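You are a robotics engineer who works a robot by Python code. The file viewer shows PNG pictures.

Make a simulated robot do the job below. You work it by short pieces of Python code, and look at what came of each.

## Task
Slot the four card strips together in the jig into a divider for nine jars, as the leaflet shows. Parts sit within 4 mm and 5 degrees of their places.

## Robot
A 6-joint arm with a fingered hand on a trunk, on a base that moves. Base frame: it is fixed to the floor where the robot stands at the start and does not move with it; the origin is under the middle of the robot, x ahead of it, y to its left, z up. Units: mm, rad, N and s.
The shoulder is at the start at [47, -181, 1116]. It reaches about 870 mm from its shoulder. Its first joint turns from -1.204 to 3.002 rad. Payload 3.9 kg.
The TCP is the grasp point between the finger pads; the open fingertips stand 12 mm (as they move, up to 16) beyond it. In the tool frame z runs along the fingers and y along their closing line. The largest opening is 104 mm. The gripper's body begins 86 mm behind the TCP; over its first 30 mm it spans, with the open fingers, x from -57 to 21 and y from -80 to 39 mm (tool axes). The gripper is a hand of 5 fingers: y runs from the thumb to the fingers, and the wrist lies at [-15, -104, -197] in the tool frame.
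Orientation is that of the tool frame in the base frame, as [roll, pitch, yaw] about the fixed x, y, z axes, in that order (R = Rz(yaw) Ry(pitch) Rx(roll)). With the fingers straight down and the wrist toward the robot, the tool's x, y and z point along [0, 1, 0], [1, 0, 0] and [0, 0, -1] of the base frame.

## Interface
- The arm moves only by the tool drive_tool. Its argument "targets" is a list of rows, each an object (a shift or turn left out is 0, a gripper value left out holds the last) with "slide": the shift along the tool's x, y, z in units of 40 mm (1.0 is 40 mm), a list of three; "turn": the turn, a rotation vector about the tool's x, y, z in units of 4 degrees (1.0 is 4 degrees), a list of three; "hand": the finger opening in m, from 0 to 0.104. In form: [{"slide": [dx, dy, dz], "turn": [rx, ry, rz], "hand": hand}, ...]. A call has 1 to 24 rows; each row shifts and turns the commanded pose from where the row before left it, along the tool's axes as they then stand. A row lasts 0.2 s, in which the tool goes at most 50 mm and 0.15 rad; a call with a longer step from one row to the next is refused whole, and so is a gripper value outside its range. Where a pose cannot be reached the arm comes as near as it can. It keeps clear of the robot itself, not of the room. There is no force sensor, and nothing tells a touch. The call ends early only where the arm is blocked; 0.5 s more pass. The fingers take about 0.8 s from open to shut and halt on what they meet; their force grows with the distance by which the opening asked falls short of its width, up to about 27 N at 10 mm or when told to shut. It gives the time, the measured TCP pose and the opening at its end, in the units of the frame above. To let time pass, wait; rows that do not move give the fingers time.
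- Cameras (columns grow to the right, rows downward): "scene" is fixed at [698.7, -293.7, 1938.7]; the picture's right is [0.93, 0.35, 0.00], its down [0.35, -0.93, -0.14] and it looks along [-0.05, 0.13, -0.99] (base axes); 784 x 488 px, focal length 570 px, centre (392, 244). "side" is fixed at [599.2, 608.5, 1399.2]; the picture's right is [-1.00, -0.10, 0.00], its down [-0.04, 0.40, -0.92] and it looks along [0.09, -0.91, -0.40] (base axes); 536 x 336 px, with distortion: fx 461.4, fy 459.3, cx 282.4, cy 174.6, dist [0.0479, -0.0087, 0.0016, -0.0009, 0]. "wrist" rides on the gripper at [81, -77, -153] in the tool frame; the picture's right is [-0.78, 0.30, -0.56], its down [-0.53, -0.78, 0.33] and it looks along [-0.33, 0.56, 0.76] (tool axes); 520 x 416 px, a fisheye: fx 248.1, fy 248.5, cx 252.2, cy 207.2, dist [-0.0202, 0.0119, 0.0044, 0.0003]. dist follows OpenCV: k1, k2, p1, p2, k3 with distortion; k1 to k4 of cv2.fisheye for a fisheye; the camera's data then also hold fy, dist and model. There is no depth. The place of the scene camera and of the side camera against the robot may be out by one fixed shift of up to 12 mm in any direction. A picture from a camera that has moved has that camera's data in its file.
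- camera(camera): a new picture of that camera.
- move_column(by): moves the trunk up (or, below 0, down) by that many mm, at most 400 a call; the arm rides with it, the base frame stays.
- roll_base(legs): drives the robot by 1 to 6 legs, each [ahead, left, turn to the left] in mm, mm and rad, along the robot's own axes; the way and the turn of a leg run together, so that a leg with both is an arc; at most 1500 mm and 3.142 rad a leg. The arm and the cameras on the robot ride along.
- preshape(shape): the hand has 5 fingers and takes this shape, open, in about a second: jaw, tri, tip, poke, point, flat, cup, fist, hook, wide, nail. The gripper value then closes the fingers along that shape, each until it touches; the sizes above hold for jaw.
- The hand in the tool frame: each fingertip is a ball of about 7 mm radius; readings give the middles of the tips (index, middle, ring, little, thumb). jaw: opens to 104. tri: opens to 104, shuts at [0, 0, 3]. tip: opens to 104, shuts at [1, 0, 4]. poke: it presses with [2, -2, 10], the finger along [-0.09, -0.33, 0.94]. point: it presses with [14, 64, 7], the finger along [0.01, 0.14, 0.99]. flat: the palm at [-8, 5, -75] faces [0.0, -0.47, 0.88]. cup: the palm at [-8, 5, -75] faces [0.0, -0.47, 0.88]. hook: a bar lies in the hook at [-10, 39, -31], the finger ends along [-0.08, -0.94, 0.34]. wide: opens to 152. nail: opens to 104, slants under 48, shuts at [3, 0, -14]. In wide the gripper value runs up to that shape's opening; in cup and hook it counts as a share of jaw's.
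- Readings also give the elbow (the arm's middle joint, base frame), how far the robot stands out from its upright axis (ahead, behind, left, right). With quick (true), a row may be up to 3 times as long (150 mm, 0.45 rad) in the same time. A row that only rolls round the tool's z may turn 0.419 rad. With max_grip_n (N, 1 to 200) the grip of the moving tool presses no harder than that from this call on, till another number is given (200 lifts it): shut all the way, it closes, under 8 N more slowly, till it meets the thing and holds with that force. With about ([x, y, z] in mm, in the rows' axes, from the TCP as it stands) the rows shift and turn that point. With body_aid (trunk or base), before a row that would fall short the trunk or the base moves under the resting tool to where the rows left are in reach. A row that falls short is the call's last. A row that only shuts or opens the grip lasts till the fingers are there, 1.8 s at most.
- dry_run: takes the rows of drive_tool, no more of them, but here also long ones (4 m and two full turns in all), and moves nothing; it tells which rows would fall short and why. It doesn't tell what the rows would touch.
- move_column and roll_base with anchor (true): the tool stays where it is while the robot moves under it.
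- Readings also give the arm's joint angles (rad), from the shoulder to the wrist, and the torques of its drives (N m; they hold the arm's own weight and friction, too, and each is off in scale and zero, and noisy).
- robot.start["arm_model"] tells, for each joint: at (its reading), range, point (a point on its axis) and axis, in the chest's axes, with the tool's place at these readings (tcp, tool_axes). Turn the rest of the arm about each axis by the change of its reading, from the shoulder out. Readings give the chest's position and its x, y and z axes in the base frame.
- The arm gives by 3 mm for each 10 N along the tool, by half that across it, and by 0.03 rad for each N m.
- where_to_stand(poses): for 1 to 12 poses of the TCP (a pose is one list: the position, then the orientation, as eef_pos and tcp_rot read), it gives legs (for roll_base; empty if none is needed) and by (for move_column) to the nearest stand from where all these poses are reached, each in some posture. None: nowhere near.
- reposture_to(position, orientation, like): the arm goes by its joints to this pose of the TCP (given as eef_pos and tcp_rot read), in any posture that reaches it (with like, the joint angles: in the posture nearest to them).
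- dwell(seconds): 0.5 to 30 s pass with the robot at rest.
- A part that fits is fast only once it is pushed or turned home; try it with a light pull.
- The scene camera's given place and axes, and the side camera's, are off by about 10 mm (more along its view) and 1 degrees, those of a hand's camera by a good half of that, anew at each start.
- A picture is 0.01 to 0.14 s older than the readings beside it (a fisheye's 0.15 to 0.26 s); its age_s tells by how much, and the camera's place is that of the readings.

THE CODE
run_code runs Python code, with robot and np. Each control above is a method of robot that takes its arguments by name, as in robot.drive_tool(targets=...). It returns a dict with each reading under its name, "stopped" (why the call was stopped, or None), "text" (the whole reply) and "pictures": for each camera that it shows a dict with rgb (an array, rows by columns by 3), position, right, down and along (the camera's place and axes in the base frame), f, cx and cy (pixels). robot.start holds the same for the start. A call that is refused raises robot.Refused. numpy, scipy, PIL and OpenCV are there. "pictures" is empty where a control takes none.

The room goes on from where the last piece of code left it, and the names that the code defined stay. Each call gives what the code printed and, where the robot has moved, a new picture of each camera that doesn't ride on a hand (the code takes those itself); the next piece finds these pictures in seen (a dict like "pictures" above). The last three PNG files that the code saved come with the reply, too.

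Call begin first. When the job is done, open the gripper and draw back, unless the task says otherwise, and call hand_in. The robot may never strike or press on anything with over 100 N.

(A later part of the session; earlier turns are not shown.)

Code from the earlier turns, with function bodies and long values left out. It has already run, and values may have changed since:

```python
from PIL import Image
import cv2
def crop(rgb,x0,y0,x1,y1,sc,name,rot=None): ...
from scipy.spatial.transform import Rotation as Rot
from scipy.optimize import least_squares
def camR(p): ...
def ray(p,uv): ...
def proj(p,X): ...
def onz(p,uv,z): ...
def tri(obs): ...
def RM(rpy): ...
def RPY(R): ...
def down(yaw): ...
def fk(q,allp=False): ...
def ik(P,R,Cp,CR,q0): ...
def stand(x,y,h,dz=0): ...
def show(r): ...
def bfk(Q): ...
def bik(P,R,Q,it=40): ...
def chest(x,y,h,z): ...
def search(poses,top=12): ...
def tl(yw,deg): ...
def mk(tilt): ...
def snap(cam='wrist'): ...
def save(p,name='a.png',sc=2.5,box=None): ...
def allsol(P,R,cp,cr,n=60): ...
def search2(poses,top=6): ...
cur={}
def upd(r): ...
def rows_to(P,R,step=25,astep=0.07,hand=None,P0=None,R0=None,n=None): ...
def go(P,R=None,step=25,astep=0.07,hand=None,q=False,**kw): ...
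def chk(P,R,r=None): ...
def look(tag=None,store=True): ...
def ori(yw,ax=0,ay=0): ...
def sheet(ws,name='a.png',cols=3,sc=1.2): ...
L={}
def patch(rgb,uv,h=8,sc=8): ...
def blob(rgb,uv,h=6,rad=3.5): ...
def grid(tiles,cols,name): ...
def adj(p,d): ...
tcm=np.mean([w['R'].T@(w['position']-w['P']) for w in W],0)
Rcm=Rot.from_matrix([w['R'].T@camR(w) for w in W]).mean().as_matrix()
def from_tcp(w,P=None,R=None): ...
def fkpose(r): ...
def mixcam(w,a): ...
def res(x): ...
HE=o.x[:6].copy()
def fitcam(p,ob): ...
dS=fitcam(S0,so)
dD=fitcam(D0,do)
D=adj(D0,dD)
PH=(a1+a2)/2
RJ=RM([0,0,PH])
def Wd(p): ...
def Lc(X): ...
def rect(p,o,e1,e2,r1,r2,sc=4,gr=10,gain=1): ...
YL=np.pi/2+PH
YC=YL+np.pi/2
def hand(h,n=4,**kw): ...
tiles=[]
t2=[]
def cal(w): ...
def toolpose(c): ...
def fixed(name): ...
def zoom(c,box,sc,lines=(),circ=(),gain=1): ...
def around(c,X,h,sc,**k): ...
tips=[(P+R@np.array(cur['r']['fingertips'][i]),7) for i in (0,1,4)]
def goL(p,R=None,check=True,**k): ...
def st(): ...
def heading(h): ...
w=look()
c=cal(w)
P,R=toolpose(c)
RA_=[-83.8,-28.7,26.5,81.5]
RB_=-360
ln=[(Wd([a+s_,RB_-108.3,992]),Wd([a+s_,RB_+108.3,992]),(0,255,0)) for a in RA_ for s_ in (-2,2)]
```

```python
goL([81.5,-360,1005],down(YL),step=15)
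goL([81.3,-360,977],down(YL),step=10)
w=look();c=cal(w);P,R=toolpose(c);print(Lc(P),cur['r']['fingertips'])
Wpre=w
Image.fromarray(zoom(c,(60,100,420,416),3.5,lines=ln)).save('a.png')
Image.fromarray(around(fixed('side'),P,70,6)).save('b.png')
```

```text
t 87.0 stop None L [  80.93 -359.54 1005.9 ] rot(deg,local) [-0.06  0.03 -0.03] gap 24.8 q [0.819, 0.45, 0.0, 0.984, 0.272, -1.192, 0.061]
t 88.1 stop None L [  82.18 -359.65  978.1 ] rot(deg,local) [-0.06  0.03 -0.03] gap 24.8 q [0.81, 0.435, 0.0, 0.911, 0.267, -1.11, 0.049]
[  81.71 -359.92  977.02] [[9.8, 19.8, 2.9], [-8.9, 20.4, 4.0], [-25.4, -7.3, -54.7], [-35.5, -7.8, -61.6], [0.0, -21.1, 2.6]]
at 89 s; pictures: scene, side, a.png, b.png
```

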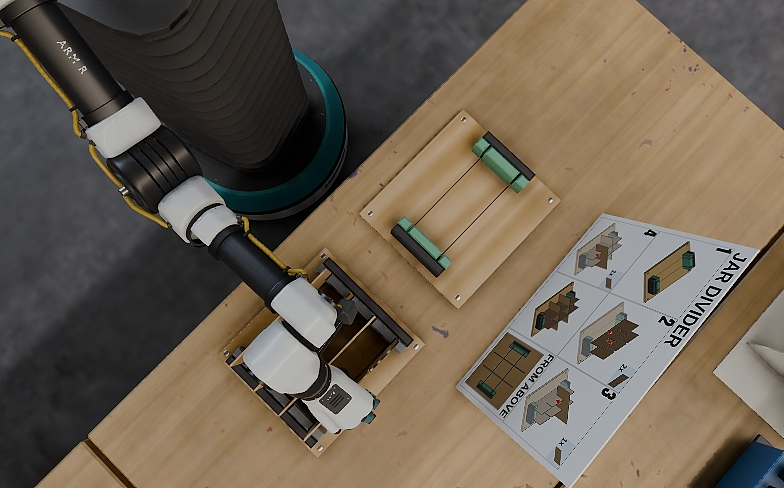

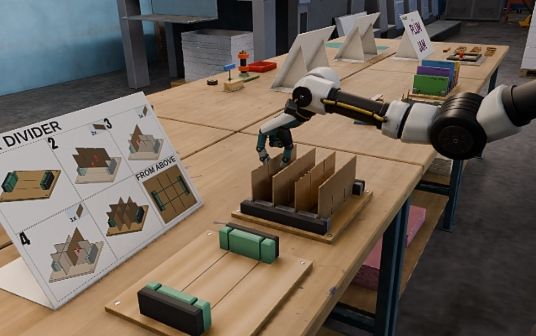

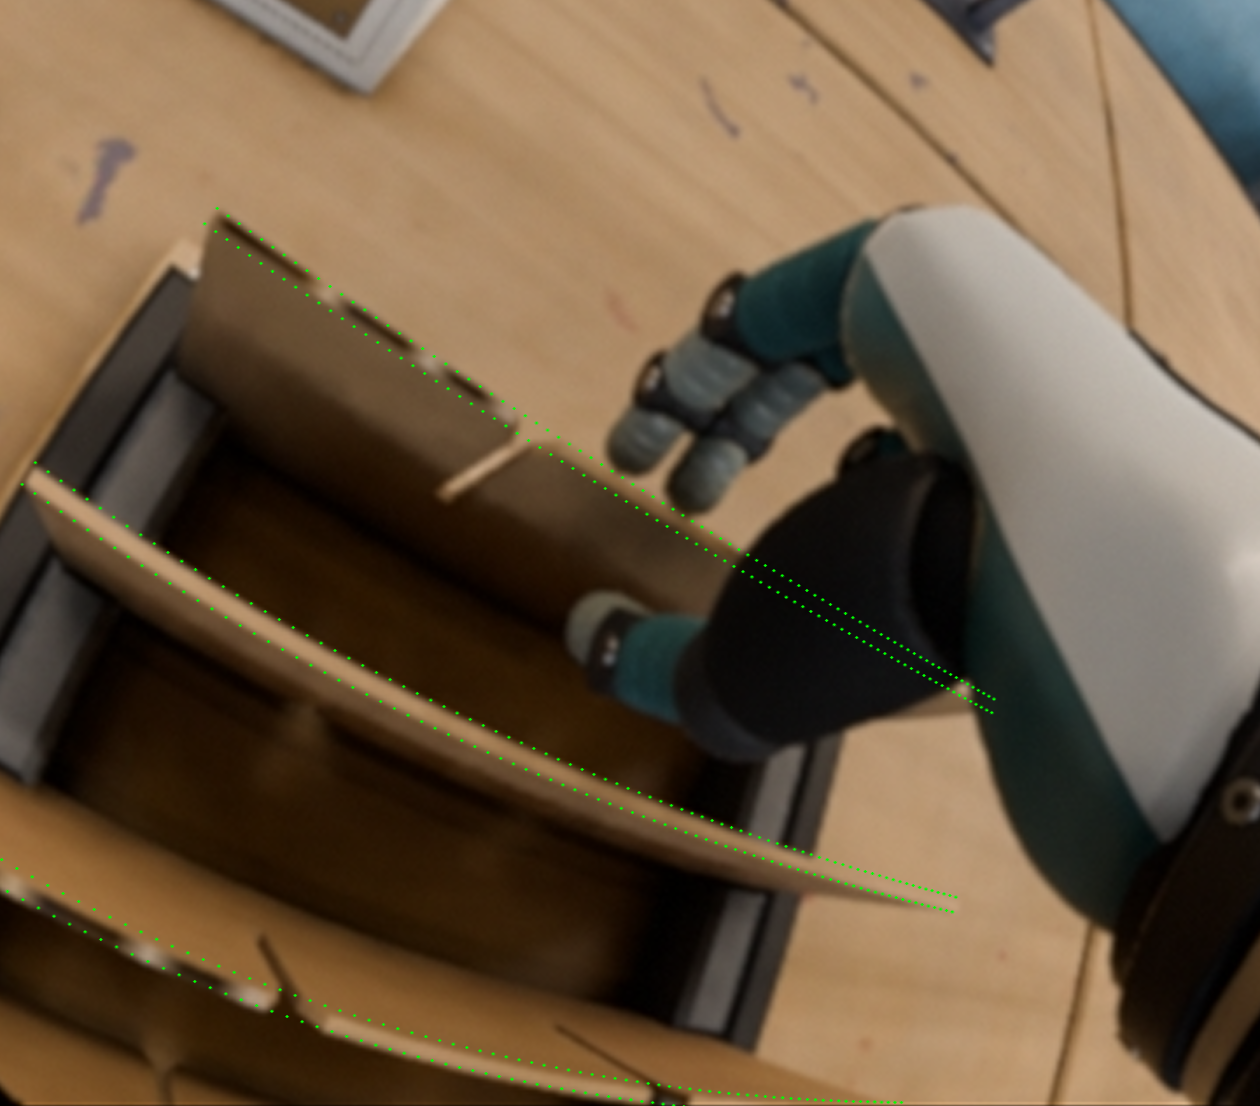

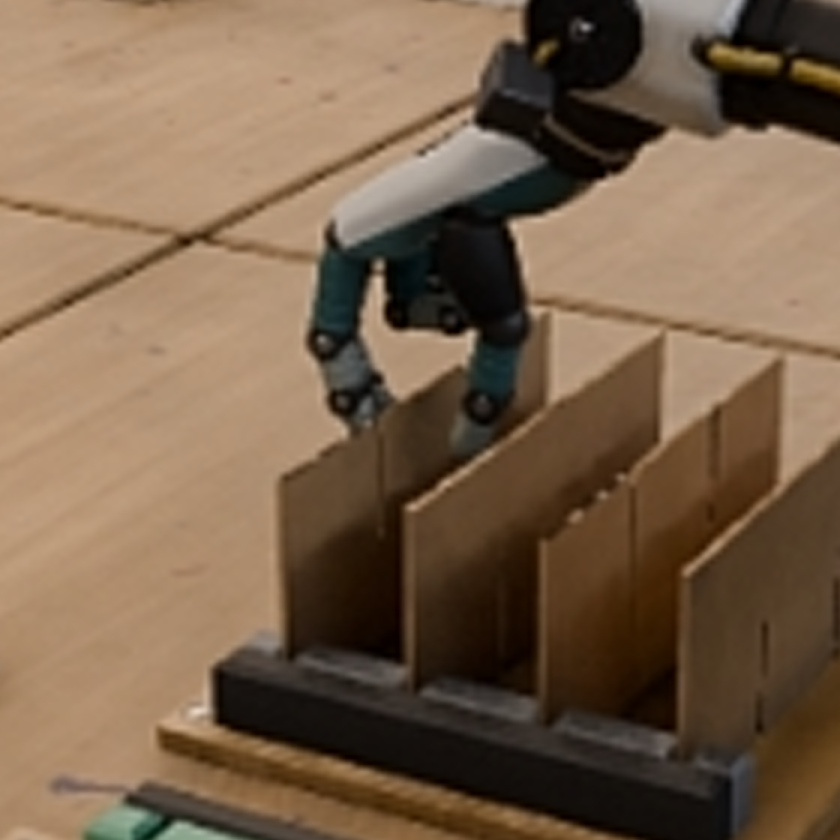

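```python
r=hand(0.012,2);print(r['finger_gap'],r['fingertips'])
r=hand(0.0,4,max_grip_n=15);print(r['finger_gap'],r['fingertips']);st()
w1=look(store=False)
goL(Lc(cur['P'])+[0,0,8],step=4);print(cur['r']['fingertips'])
w2=look(store=False)
grid([zoom(cal(w),(80,130,360,400),3,lines=ln) for w in (w1,w2)],2,'a.png')
Image.fromarray(around(fixed('side'),cur['P'],70,6)).save('b.png')
```

```text
11.5 [[9.2, 13.4, 4.0], [-9.1, 13.8, 4.2], [-24.4, -7.8, -56.0], [-35.5, -7.8, -61.6], [0.1, -13.4, 2.7]]
0.2 [[7.3, 6.8, 3.9], [-9.3, 7.5, 4.1], [-25.1, -7.2, -62.9], [-35.6, -8.6, -68.8], [0.2, -6.1, 2.8]]
t 91.5 stop None L [  81.73 -359.63  977.8 ] rot(deg,local) [-0.06 -0.09 -0.03] gap 0.2 q [0.806, 0.435, 0.0, 0.915, 0.267, -1.112, 0.051]
t 92.8 stop None L [  82.27 -359.61  984.9 ] rot(deg,local) [-0.06 -0.09 -0.03] gap 0.2 q [0.81, 0.44, 0.0, 0.937, 0.271, -1.136, 0.052]
[[7.3, 6.8, 3.9], [-9.3, 7.5, 4.1], [-24.8, -5.1, -64.8], [-37.4, -6.9, -71.0], [0.2, -6.1, 2.8]]
at 93 s; pictures: scene, side, a.png, b.png
```

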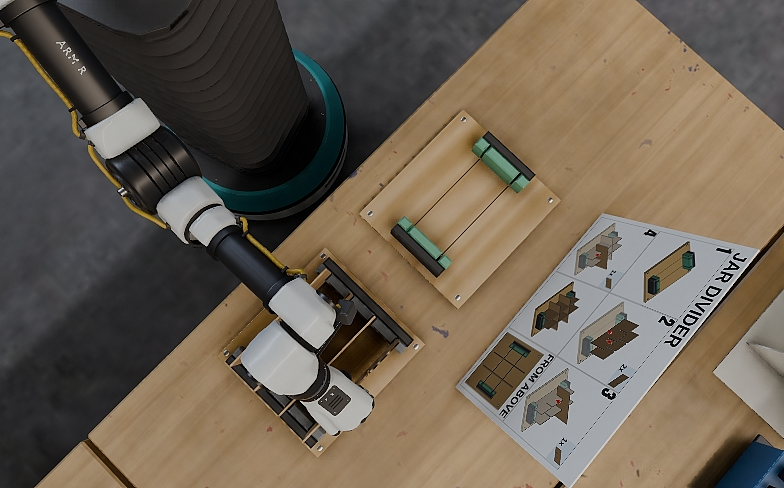

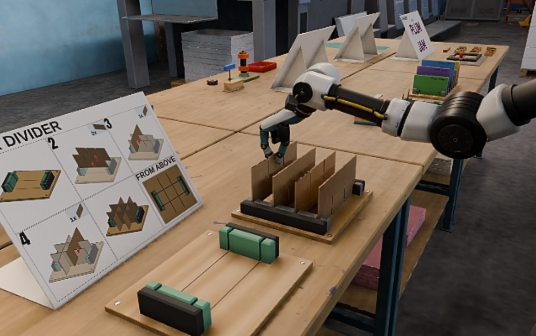

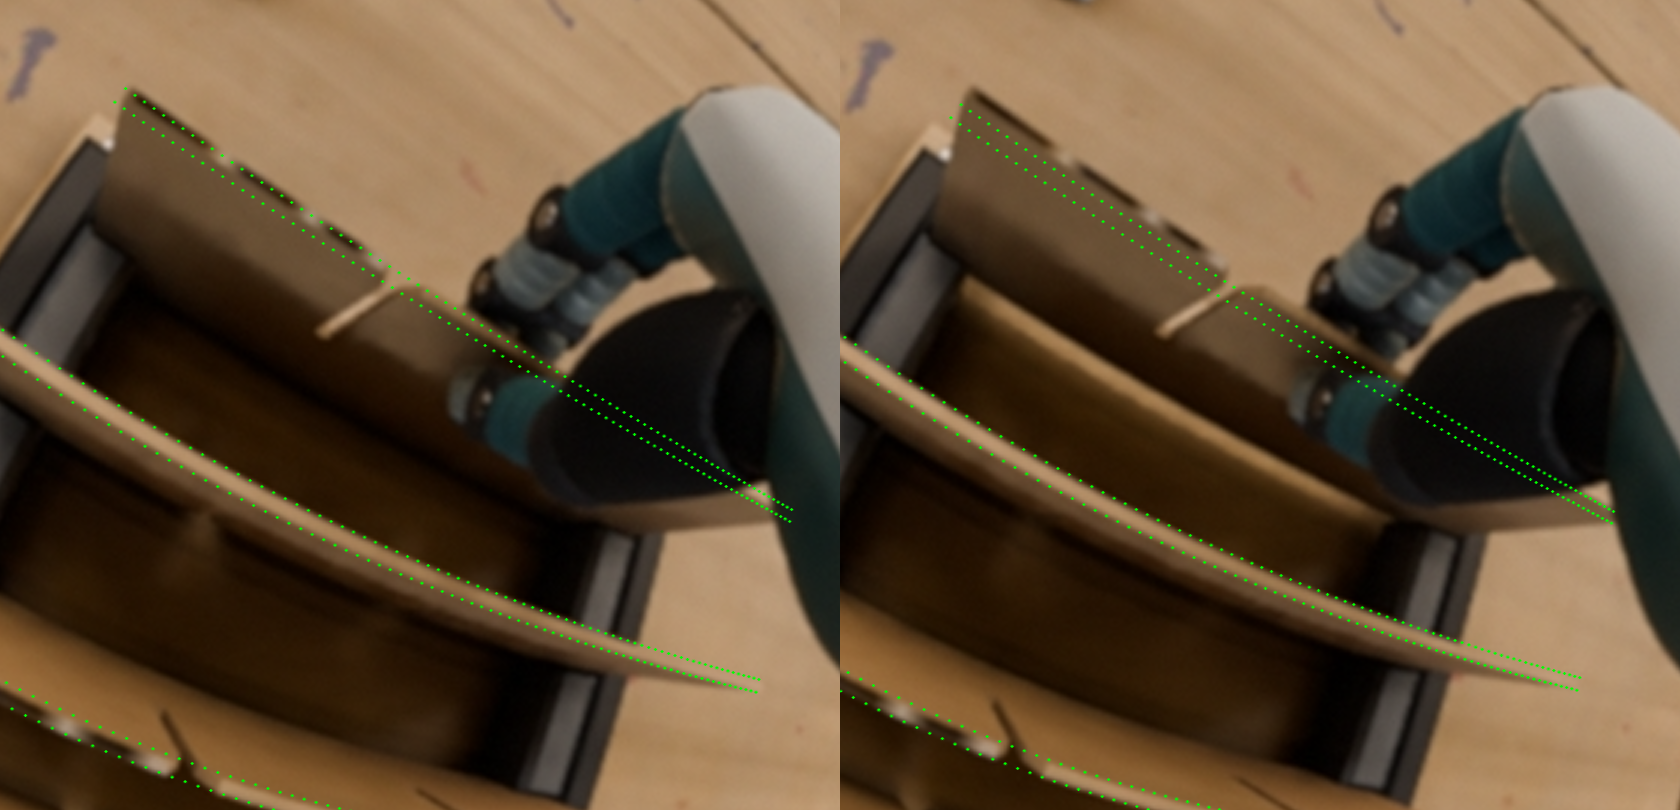

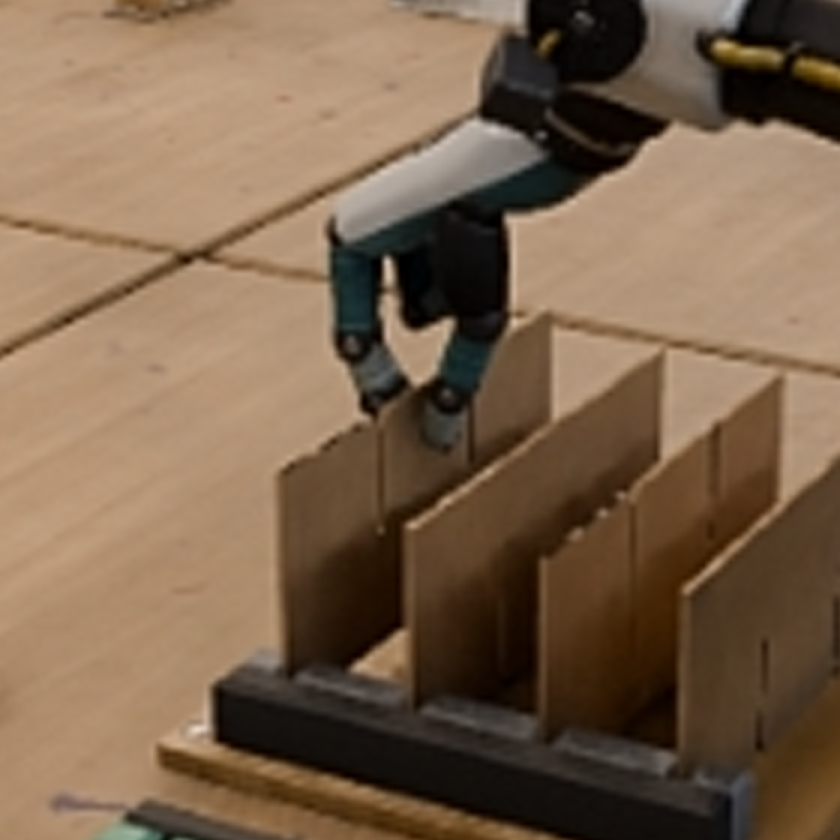

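```python
goL(Lc(cur['P'])+[0,0,35],step=6);print(cur['r']['fingertips'])
w3=look(store=False)
goL([81.5,-360,1105],down(YL),step=12);print(cur['r']['fingertips'])
w4=look(store=False)
grid([zoom(cal(w),(80,130,360,400),3) for w in (w3,w4)],2,'a.png')
Image.fromarray(around(fixed('side'),cur['P']-[0,0,40],70,6)).save('b.png')
```

```text
t 94.9 stop None L [  81.13 -360.   1018.9 ] rot(deg,local) [-0.06  0.02 -0.03] gap 0.2 q [0.833, 0.454, 0.0, 1.004, 0.272, -1.225, 0.063]
[[7.3, 6.8, 3.9], [-9.1, 5.6, 3.8], [-24.8, -5.1, -64.8], [-37.4, -6.9, -71.0], [0.2, -6.1, 2.8]]
t 97.4 stop None L [  81.11 -358.7  1105.8 ] rot(deg,local) [-0.11 -0.15  0.08] gap 0.2 q [0.946, 0.473, 0.0, 1.093, 0.264, -1.421, 0.061]
[[7.3, 6.8, 3.9], [-6.8, 5.7, 4.5], [-25.0, -4.3, -65.5], [-36.4, -4.6, -70.4], [0.2, -6.1, 2.8]]
at 98 s; pictures: scene, side, a.png, b.png
```

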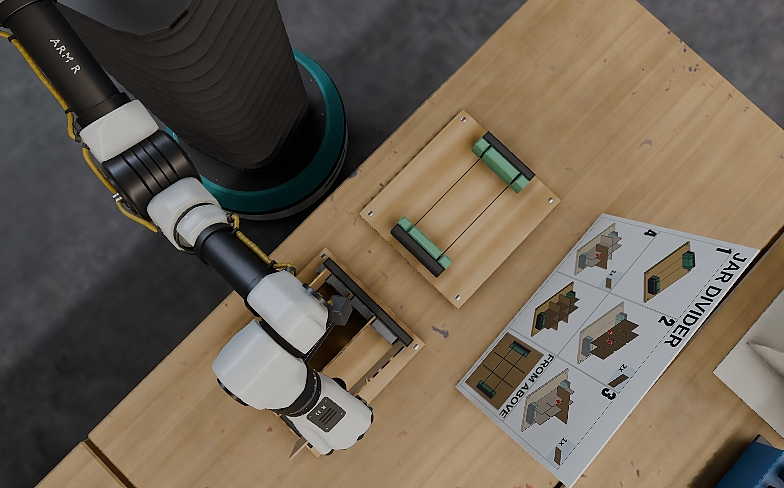

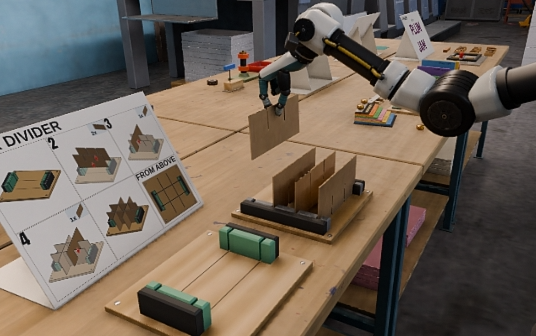

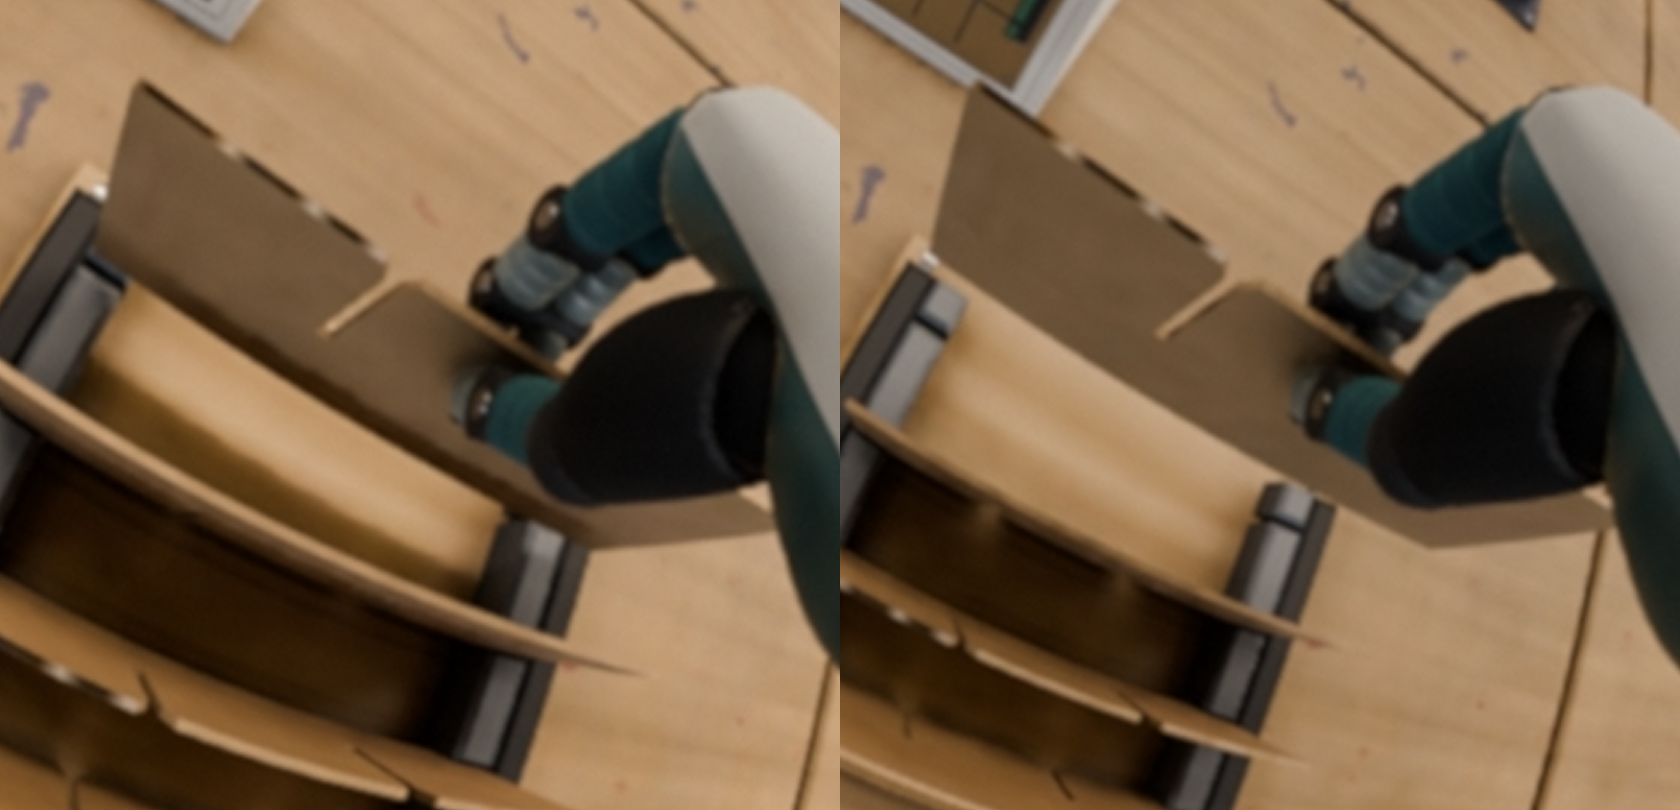

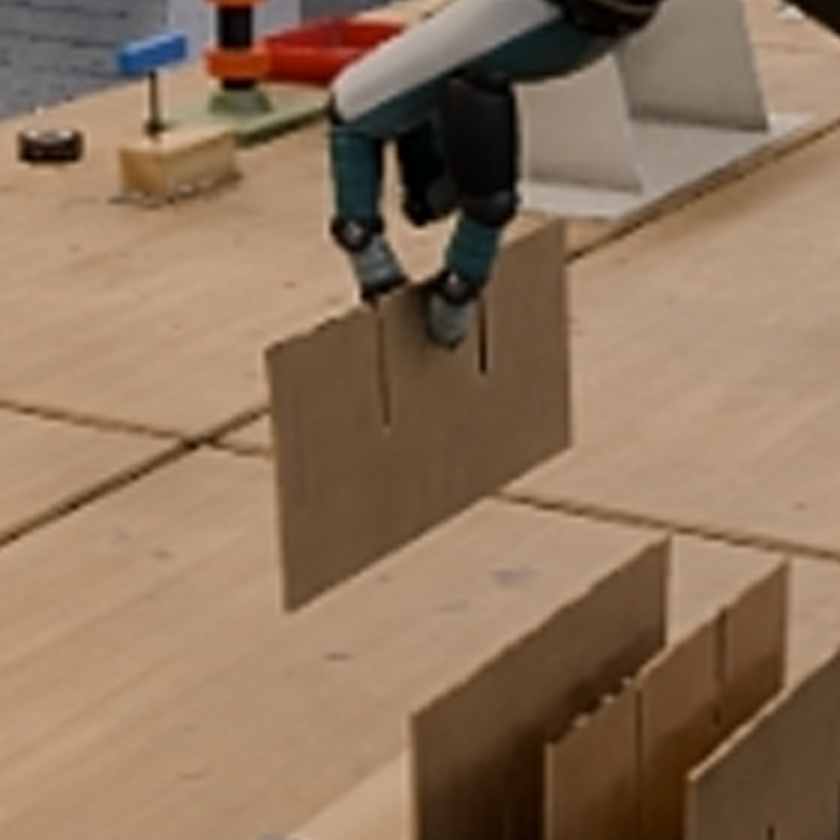

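```python
from scipy.ndimage import map_coordinates, gaussian_filter1d
HL,HH,TH,SP=108.3,100.,3.,36.6
hm=np.zeros((416,520),'u1')
pts=np.array([(462,270),(530,175),(690,80),(790,75),(1400,500),(1400,900),(850,900),(770,540),(760,500),(570,520),(515,480),(440,420),(445,345),(490,335)])/3+[80,130]
cv2.fillPoly(hm,[np.round(pts).astype(np.int32)],1)
yy,xx=np.mgrid[:416,:520];circ_ok=(np.hypot(xx-252,yy-207)<262)
HMASK=(hm==0)&circ_ok
def find(c,X,T,rad=4,kind='edge',mask=None,minc=3,pol=0):
    # X: Nx3 points, T: tangent dirs. returns idx, uv, normal, strength
    uv=proj(c,X);t=proj(c,X+T*0.5)-uv;t/=np.linalg.norm(t,axis=1)[:,None];n=np.c_[-t[:,1],t[:,0]]
    ss=np.arange(-rad-3,rad+3.01,.25);im=c['rgb'].astype(float);Hh,Ww=im.shape[:2]
    pr=0
    for o_ in (-1,0,1):
        p=uv[:,None]+ss[None,:,None]*n[:,None]+o_*t[:,None]
        pr=pr+np.stack([map_coordinates(im[...,k],[p[...,1]-.5,p[...,0]-.5],order=1,mode='nearest') for k in range(3)],-1)/3
    if kind=='edge': g=np.linalg.norm(gaussian_filter1d(pr,3,axis=1,order=1),axis=2)*4/1.73
    elif kind=='dark': g=gaussian_filter1d(pr.mean(2),4,axis=1,order=2)*16*2
    elif kind=='bright': g=-gaussian_filter1d(pr.mean(2),5,axis=1,order=2)*16*2
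    out=[]
    for i in range(len(X)):
        u,v=uv[i]
        if not(4<u<Ww-4 and 4<v<Hh-4): continue
        if mask is not None and not mask[int(v),int(u)]: continue
        gi=g[i];pk=[j for j in range(12,len(ss)-12) if gi[j]>gi[j-1] and gi[j]>=gi[j+1] and gi[j]>minc]
        if not pk: continue
        j=max(pk,key=lambda j:gi[j]*np.exp(-.5*(ss[j]/rad)**2))
        d=ss[j]+.25*.5*(gi[j-1]-gi[j+1])/(gi[j-1]-2*gi[j]+gi[j+1])
        out.append((i,uv[i]+d*n[i],n[i],gi[j]))
    if not out: return np.zeros(0,int),np.zeros((0,2)),np.zeros((0,2)),np.zeros(0)
    return tuple(np.array(z) for z in zip(*out))
def seg(A,B,sp=4,m=3):
    A=np.array(A,float);B=np.array(B,float);l=np.linalg.norm(B-A);t=(B-A)/l
    s_=np.linspace(m,l-m,max(2,int(l/sp)));return A+s_[:,None]*t,np.tile(t,(len(s_),1))
def strip_edges(camloc,up,fixedcam=False):
    y=np.sign(camloc[1])*TH/2;E=[]
    if up: E.append((*seg([-HL,y,HH],[HL,y,HH]),'edge'))
    else:
        for a,b in ((-HL,-SP-5),(-SP+5,SP-5),(SP+5,HL)): E.append((*seg([a,y,HH],[b,y,HH]),'edge'))
    for sx in (-1,1):
        yy_=-y if sx*camloc[0]>HL else y
        E.append((*seg([sx*HL,yy_,0],[sx*HL,yy_,HH],sp=3,m=6),'edge'))
    if not fixedcam:
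        for a,b in (((-HL,-SP-5),(-SP+5,SP-5)) if up else ((-HL,HL),)): E.append((*seg([a,y,0],[b,y,0]),'edge'))
        if up: E.append((*seg([SP+5,-y,0],[HL,-y,0]),'edge'))
    else: E.append((*seg([-HL,0,0],[HL,0,0]),'edge'))
    return E
def pose6(P,R,d): return P+R@d[:3],R@Rot.from_rotvec(np.radians(d[3:6])).as_matrix()
def fit_strip(cams,P,R,d0,up,rads=(7,4,2.5,2),prior=(3,1.0,3,5,5,5),dprior=None,wts=None):
    d=np.array(d0,float);dp=d.copy() if dprior is None else np.array(dprior,float)
    for rad in rads:
        Ps,Rs=pose6(P,R,d);ob=[]
        for k,c in enumerate(cams):
            isw=c.get('model')=='fisheye'
            for X,T,kind in strip_edges(Rs.T@(c['position']-Ps),up,not isw):
                i,uv,n,g=find(c,X@Rs.T+Ps,T@Rs.T,rad if isw else max(rad/2,1.5),kind,c.get('mask',HMASK if isw else None))
                if len(i): ob.append((c,X[i],uv,n,np.minimum(1,g/10)*(wts[k] if wts else 1)))
        def f(d):
            Ps,Rs=pose6(P,R,d)
            return np.concatenate([((proj(c,X@Rs.T+Ps)-uv)*n).sum(1)*w_/.4 for c,X,uv,n,w_ in ob]+[(d-dp)/prior])
        o=least_squares(f,d,loss='cauchy',f_scale=1.5);d=o.x
    Ps,Rs=pose6(P,R,d)
    info=[(len(X),round(float(np.median(((proj(c,X@Rs.T+Ps)-uv)*n).sum(1))),2)) for c,X,uv,n,w_ in ob]
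    return d,info
def strip_lines(Ps,Rs,up,y=-1,col=(0,255,0)):
    y=y*TH/2;p=[[-HL,y,0],[HL,y,0],[HL,y,HH],[-HL,y,HH]];ln=[(p[i],p[(i+1)%4]) for i in range(4)]
    for sx in (-1,1): ln.append(([sx*SP,0,0 if up else 50],[sx*SP,0,50 if up else HH]))
    return [(Rs@np.array(a,float)+Ps,Rs@np.array(b,float)+Ps,col) for a,b in ln]
c=cal(w4);P,R=toolpose(c);dcam=fixed('side')
d,info=fit_strip([c],P,R,[0,0,-15,0,0,0],True);print(d,info)
d2,info=fit_strip([c,dcam],P,R,d,True,rads=(3,2));print(d2,info)
sl=strip_lines(*pose6(P,R,d),True)
Image.fromarray(zoom(c,(90,140,360,330),6,lines=sl)).save('a.png')
Image.fromarray(around(dcam,P-[0,0,40],45,12,lines=sl)).save('b.png')
```

```text
[ -0.47   0.92 -16.29   2.44  -0.61   1.62] [(54, 0.01), (30, 0.0), (33, -0.02), (4, -0.4), (15, 0.07)]
[ -1.32   0.24 -17.33   2.26  -0.15   1.33] [(54, -0.1), (29, -0.16), (33, -0.04), (4, -0.55), (14, -0.03), (54, 0.11), (32, 0.26), (33, 0.3), (47, 0.03)]
at 98 s; pictures: a.png, b.png
```

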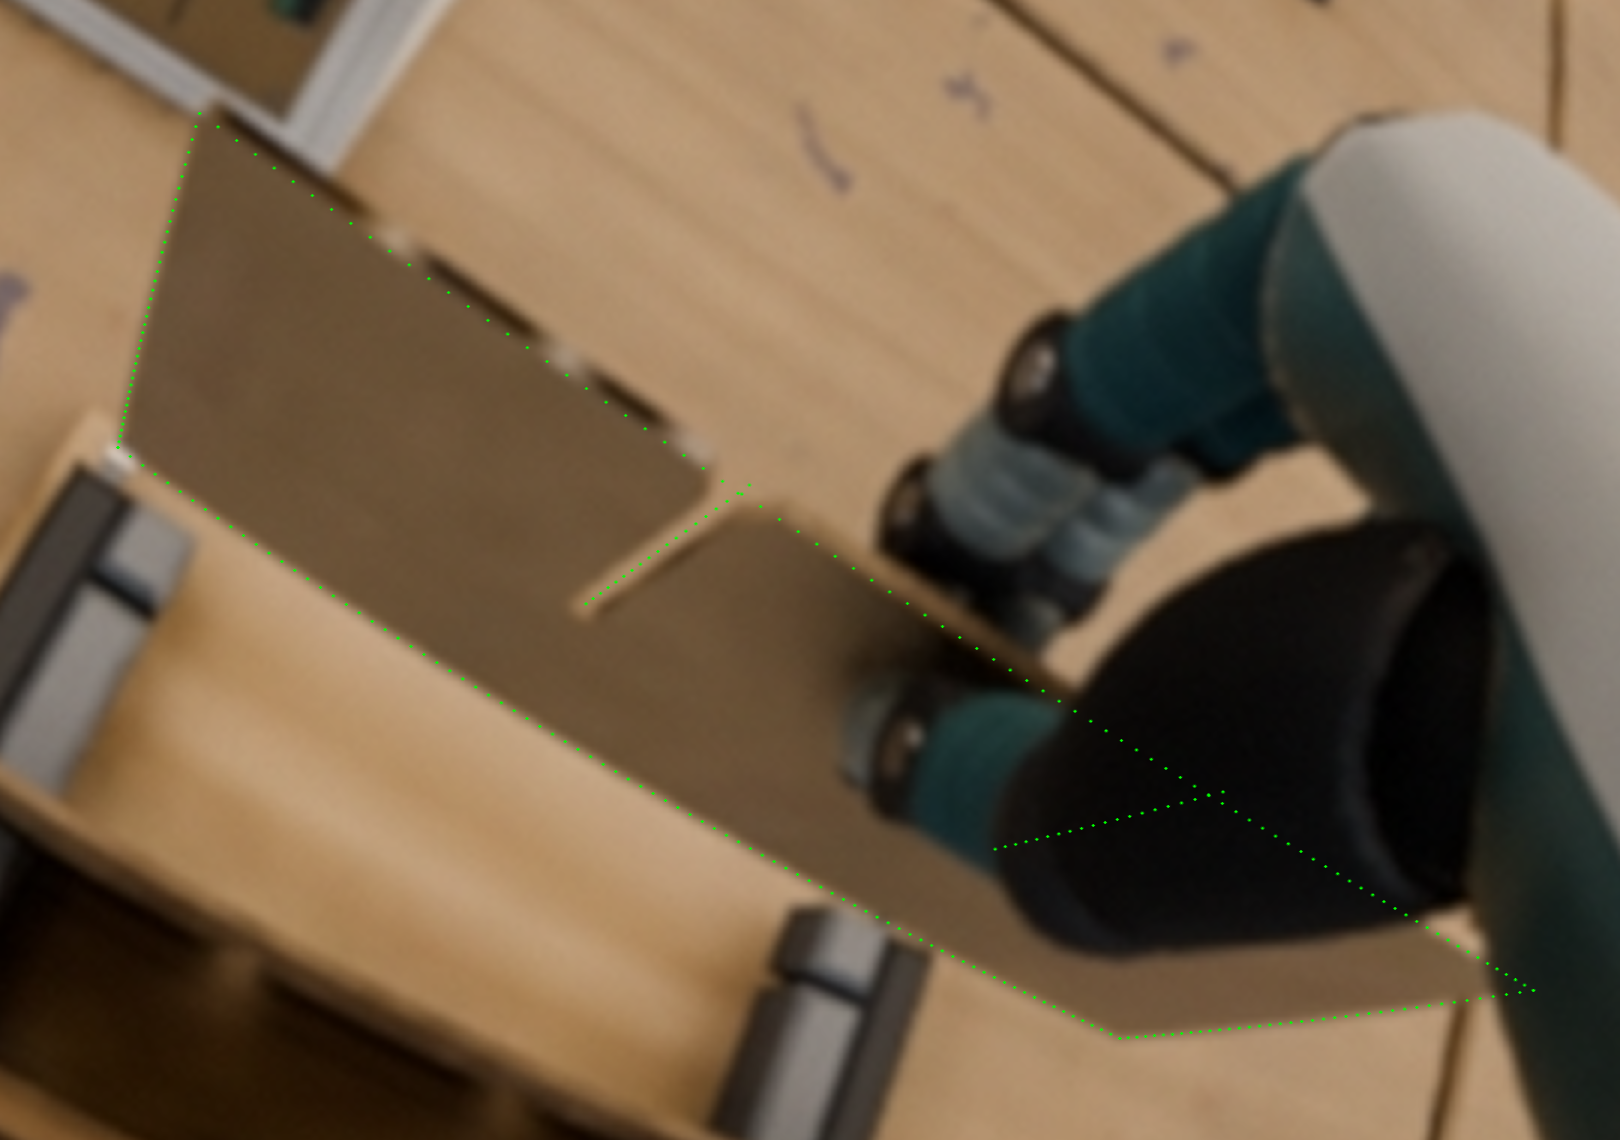

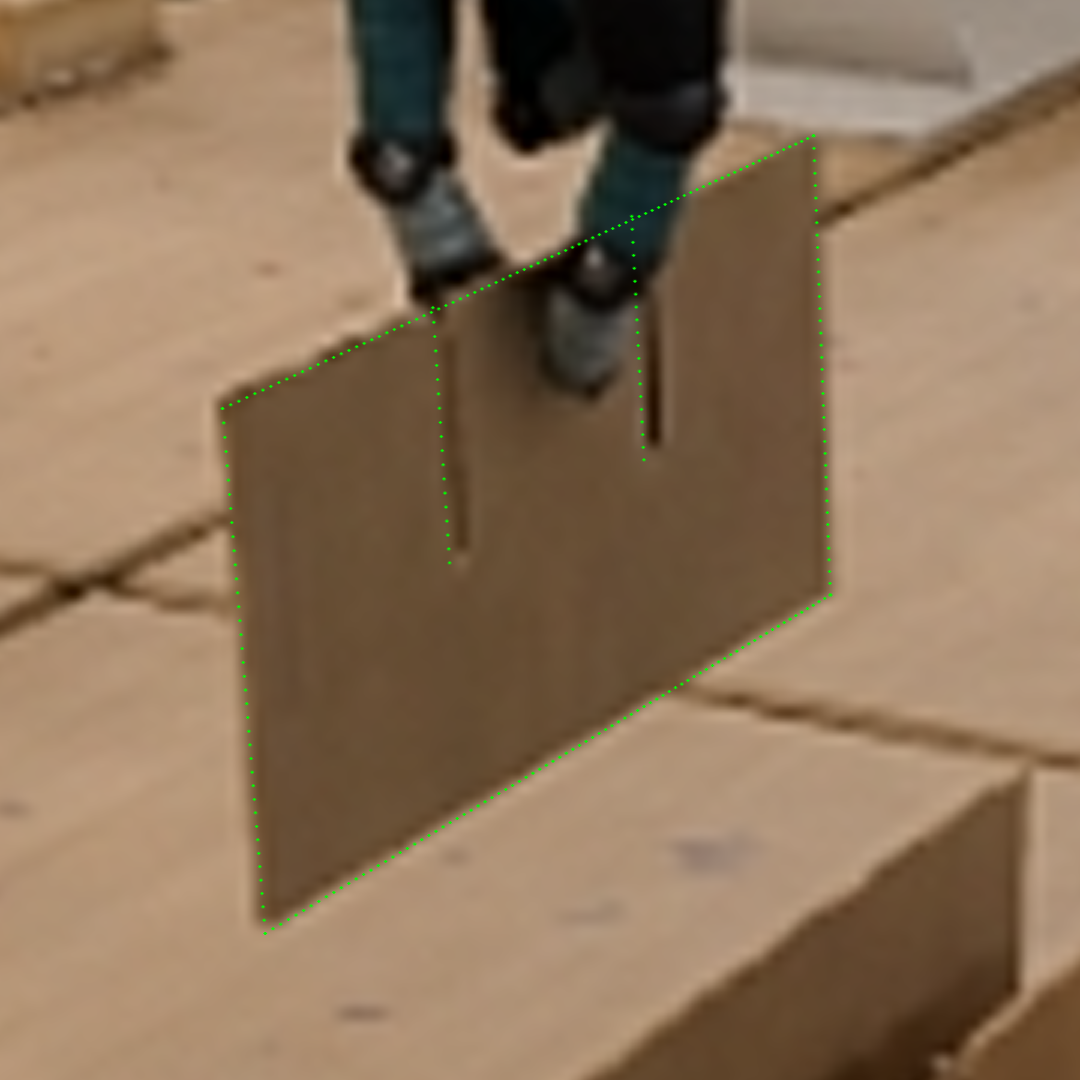

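```python
ZP,ZB=892.,936.
def tool_for(sp,Rs,d):
    R=Rs@Rot.from_rotvec(np.radians(d[3:6])).as_matrix().T;return Wd(sp)-R@d[:3],R
def jig_edges():
    E=[]
    for a in (-SP,SP): E.append((*seg([a,-86,ZP],[a,86,ZP],sp=5),'dark'))
    for sb in (-1,1):
        for a0,a1 in ((-54,-42),(-30,30),(42,54)): E.append((*seg([a0,sb*109.6,ZB],[a1,sb*109.6,ZB],sp=3,m=1),'edge'))
        E.append((*seg([-52,sb*125,ZB],[52,sb*125,ZB],sp=4),'edge'))
    return E
def polymask(c,quads,base=None,grow=4):
    m=np.zeros(c['rgb'].shape[:2],'u1')
    for q in quads:
        pts=np.concatenate([np.linspace(q[i],q[(i+1)%4],12) for i in range(4)])
        cv2.fillPoly(m,[np.round(proj(c,pts)).astype(np.int32)],1)
    m=cv2.dilate(m,np.ones((2*grow+1,2*grow+1),'u1'))==0
    return m if base is None else m&base
def quad(Ps,Rs): return np.array([[-HL,0,0],[HL,0,0],[HL,0,HH],[-HL,0,HH]])@Rs.T+Ps
def register(c,quads=(),extra=(),verbose=True):
    m=polymask(c,quads,HMASK);ob=[];so=[]
    for X,T,kind in list(jig_edges())+list(extra):
        X=Wd(X);i,uv,n,g=find(c,X,T@RJ.T,2.5,kind,m,minc=6)
        if len(i): ob.append((X[i],uv,n))
    for k in ('JA','JB','JC','JD'):
        uv=proj(c,L[k]);b=blob(c['rgb'],uv,4,4)
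        if b is not None and b[1]>.06 and m[int(uv[1]),int(uv[0])]: so.append((L[k],b[0]))
    def f(d):
        q=adj(c,d)
        return np.concatenate([((proj(q,X)-uv)*n).sum(1)/.35/np.sqrt(max(1,len(X)/4)) for X,uv,n in ob]+[(proj(q,X)-uv)/.4 for X,uv in so]+[d/[.6,.6,.6,1.3,1.3,1.3]])
    o=least_squares(f,np.zeros(6),loss='soft_l1',f_scale=1.5);q=adj(c,o.x)
    if verbose: print('reg',o.x,[(len(X),round(float(np.median(((proj(q,X)-uv)*n).sum(1))),2)) for X,uv,n in ob],len(so))
    return q
def jig_lines(col=(255,0,0)):
    ln=[([a,-90,ZP],[a,90,ZP]) for a in (-SP,SP)]
    for sb in (-1,1):
        ln+=[([-57,sb*109.6,ZB],[57,sb*109.6,ZB]),([-57,sb*125,ZB],[57,sb*125,ZB])]+[([a,sb*92,ZB],[a,sb*109.6,ZB]) for a in (-SP,SP)]
    return [(Wd(a),Wd(b),col) for a,b in ln]
placed=[]
def measure(up,d0,sp,Rt,pic=True,box=(70,130,370,370),side=True,rads=(6,3,2,2)):
    w=look(store=False);c=cal(w);P,R=toolpose(c)
    cams=[c]
    if placed: c['mask']=HMASK
    d,info=fit_strip(cams,P,R,d0,up,rads=rads,dprior=d0,prior=(1.5,.7,1.5,4,1.5,4));print('inhand',d,info)
    c=register(c,[quad(*pose6(P,R,d))]+[quad(*p) for p in placed]);P,R=toolpose(c);Ps,Rs=pose6(P,R,d)
    err=np.degrees(Rot.from_matrix(RJ.T@Rs@Rt.T@RJ).as_rotvec())
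    print('strip top',Lc(Ps),'rot err',err,'bottom corners',Lc(Ps+Rs@[HL,0,HH]),Lc(Ps+Rs@[-HL,0,HH]))
    if pic:
        sl=strip_lines(Ps,Rs,up)
        Image.fromarray(zoom(c,box,5,lines=sl+jig_lines())).save('a.png')
        if side: Image.fromarray(around(fixed('side'),Ps-[0,0,65],80,7,lines=sl)).save('b.png')
    return dict(w=w,c=c,P=P,R=R,d=d,Ps=Ps,Rs=Rs)
def move_strip(m,sp,Rt,**k):
    # relative move that brings the measured strip pose to the target
    Pt,Rtool=tool_for(sp,Rt,m['d']);dP=m['R'].T@(Pt-m['P']);dR=m['R'].T@Rtool
    P=cur['P']+cur['R']@dP;R=cur['R']@dR
    return goL(Lc(P),R,**k)
RL=down(YL)
goL([50,-100,1105],step=20)
P,R=tool_for([SP,0,ZB+25+HH],RL,d);goL(Lc(P)+[0,0,30],R,step=15);goL(Lc(P),R,step=10)
m=measure(True,d,None,RL)
```

```text
t 101.2 stop None L [  49.52 -100.26 1108.2 ] rot(deg,local) [-0.06 -0.09 -0.09] gap 0.2 q [0.962, -0.059, 0.0, 1.145, -0.246, -1.487, 0.291]
t 103.3 stop None L [  36.61    0.13 1073.9 ] rot(deg,local) [ 0.84 -2.37  1.67] gap 0.2 q [0.946, -0.241, 0.0, 1.002, -0.415, -1.314, 0.408]
t 104.4 stop None L [  35.82    1.2  1045.  ] rot(deg,local) [ 0.78 -2.43  1.84] gap 0.2 q [0.908, -0.237, 0.0, 0.972, -0.419, -1.25, 0.424]
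inhand [ -1.27   0.76 -16.44   3.05   0.83   2.29] [(51, -0.02), (28, -0.1), (32, -0.01), (2, -0.1), (4, -0.43), (16, 0.09)]
reg [ 0.08 -0.51 -0.41 -0.68  0.9  -0.03] [(34, 0.11), (34, -0.25), (4, 0.27), (20, 0.18), (22, -0.22), (4, -0.61), (20, -0.5), (26, 0.71)] 1
strip top [  37.2    -0.95 1061.86] rot err [ 1.64  0.67 -0.51] bottom corners [ 37.02 110.17 965.  ] [  35.07 -106.33  958.8 ]
at 105 s; pictures: scene, side, a.png, b.png
```

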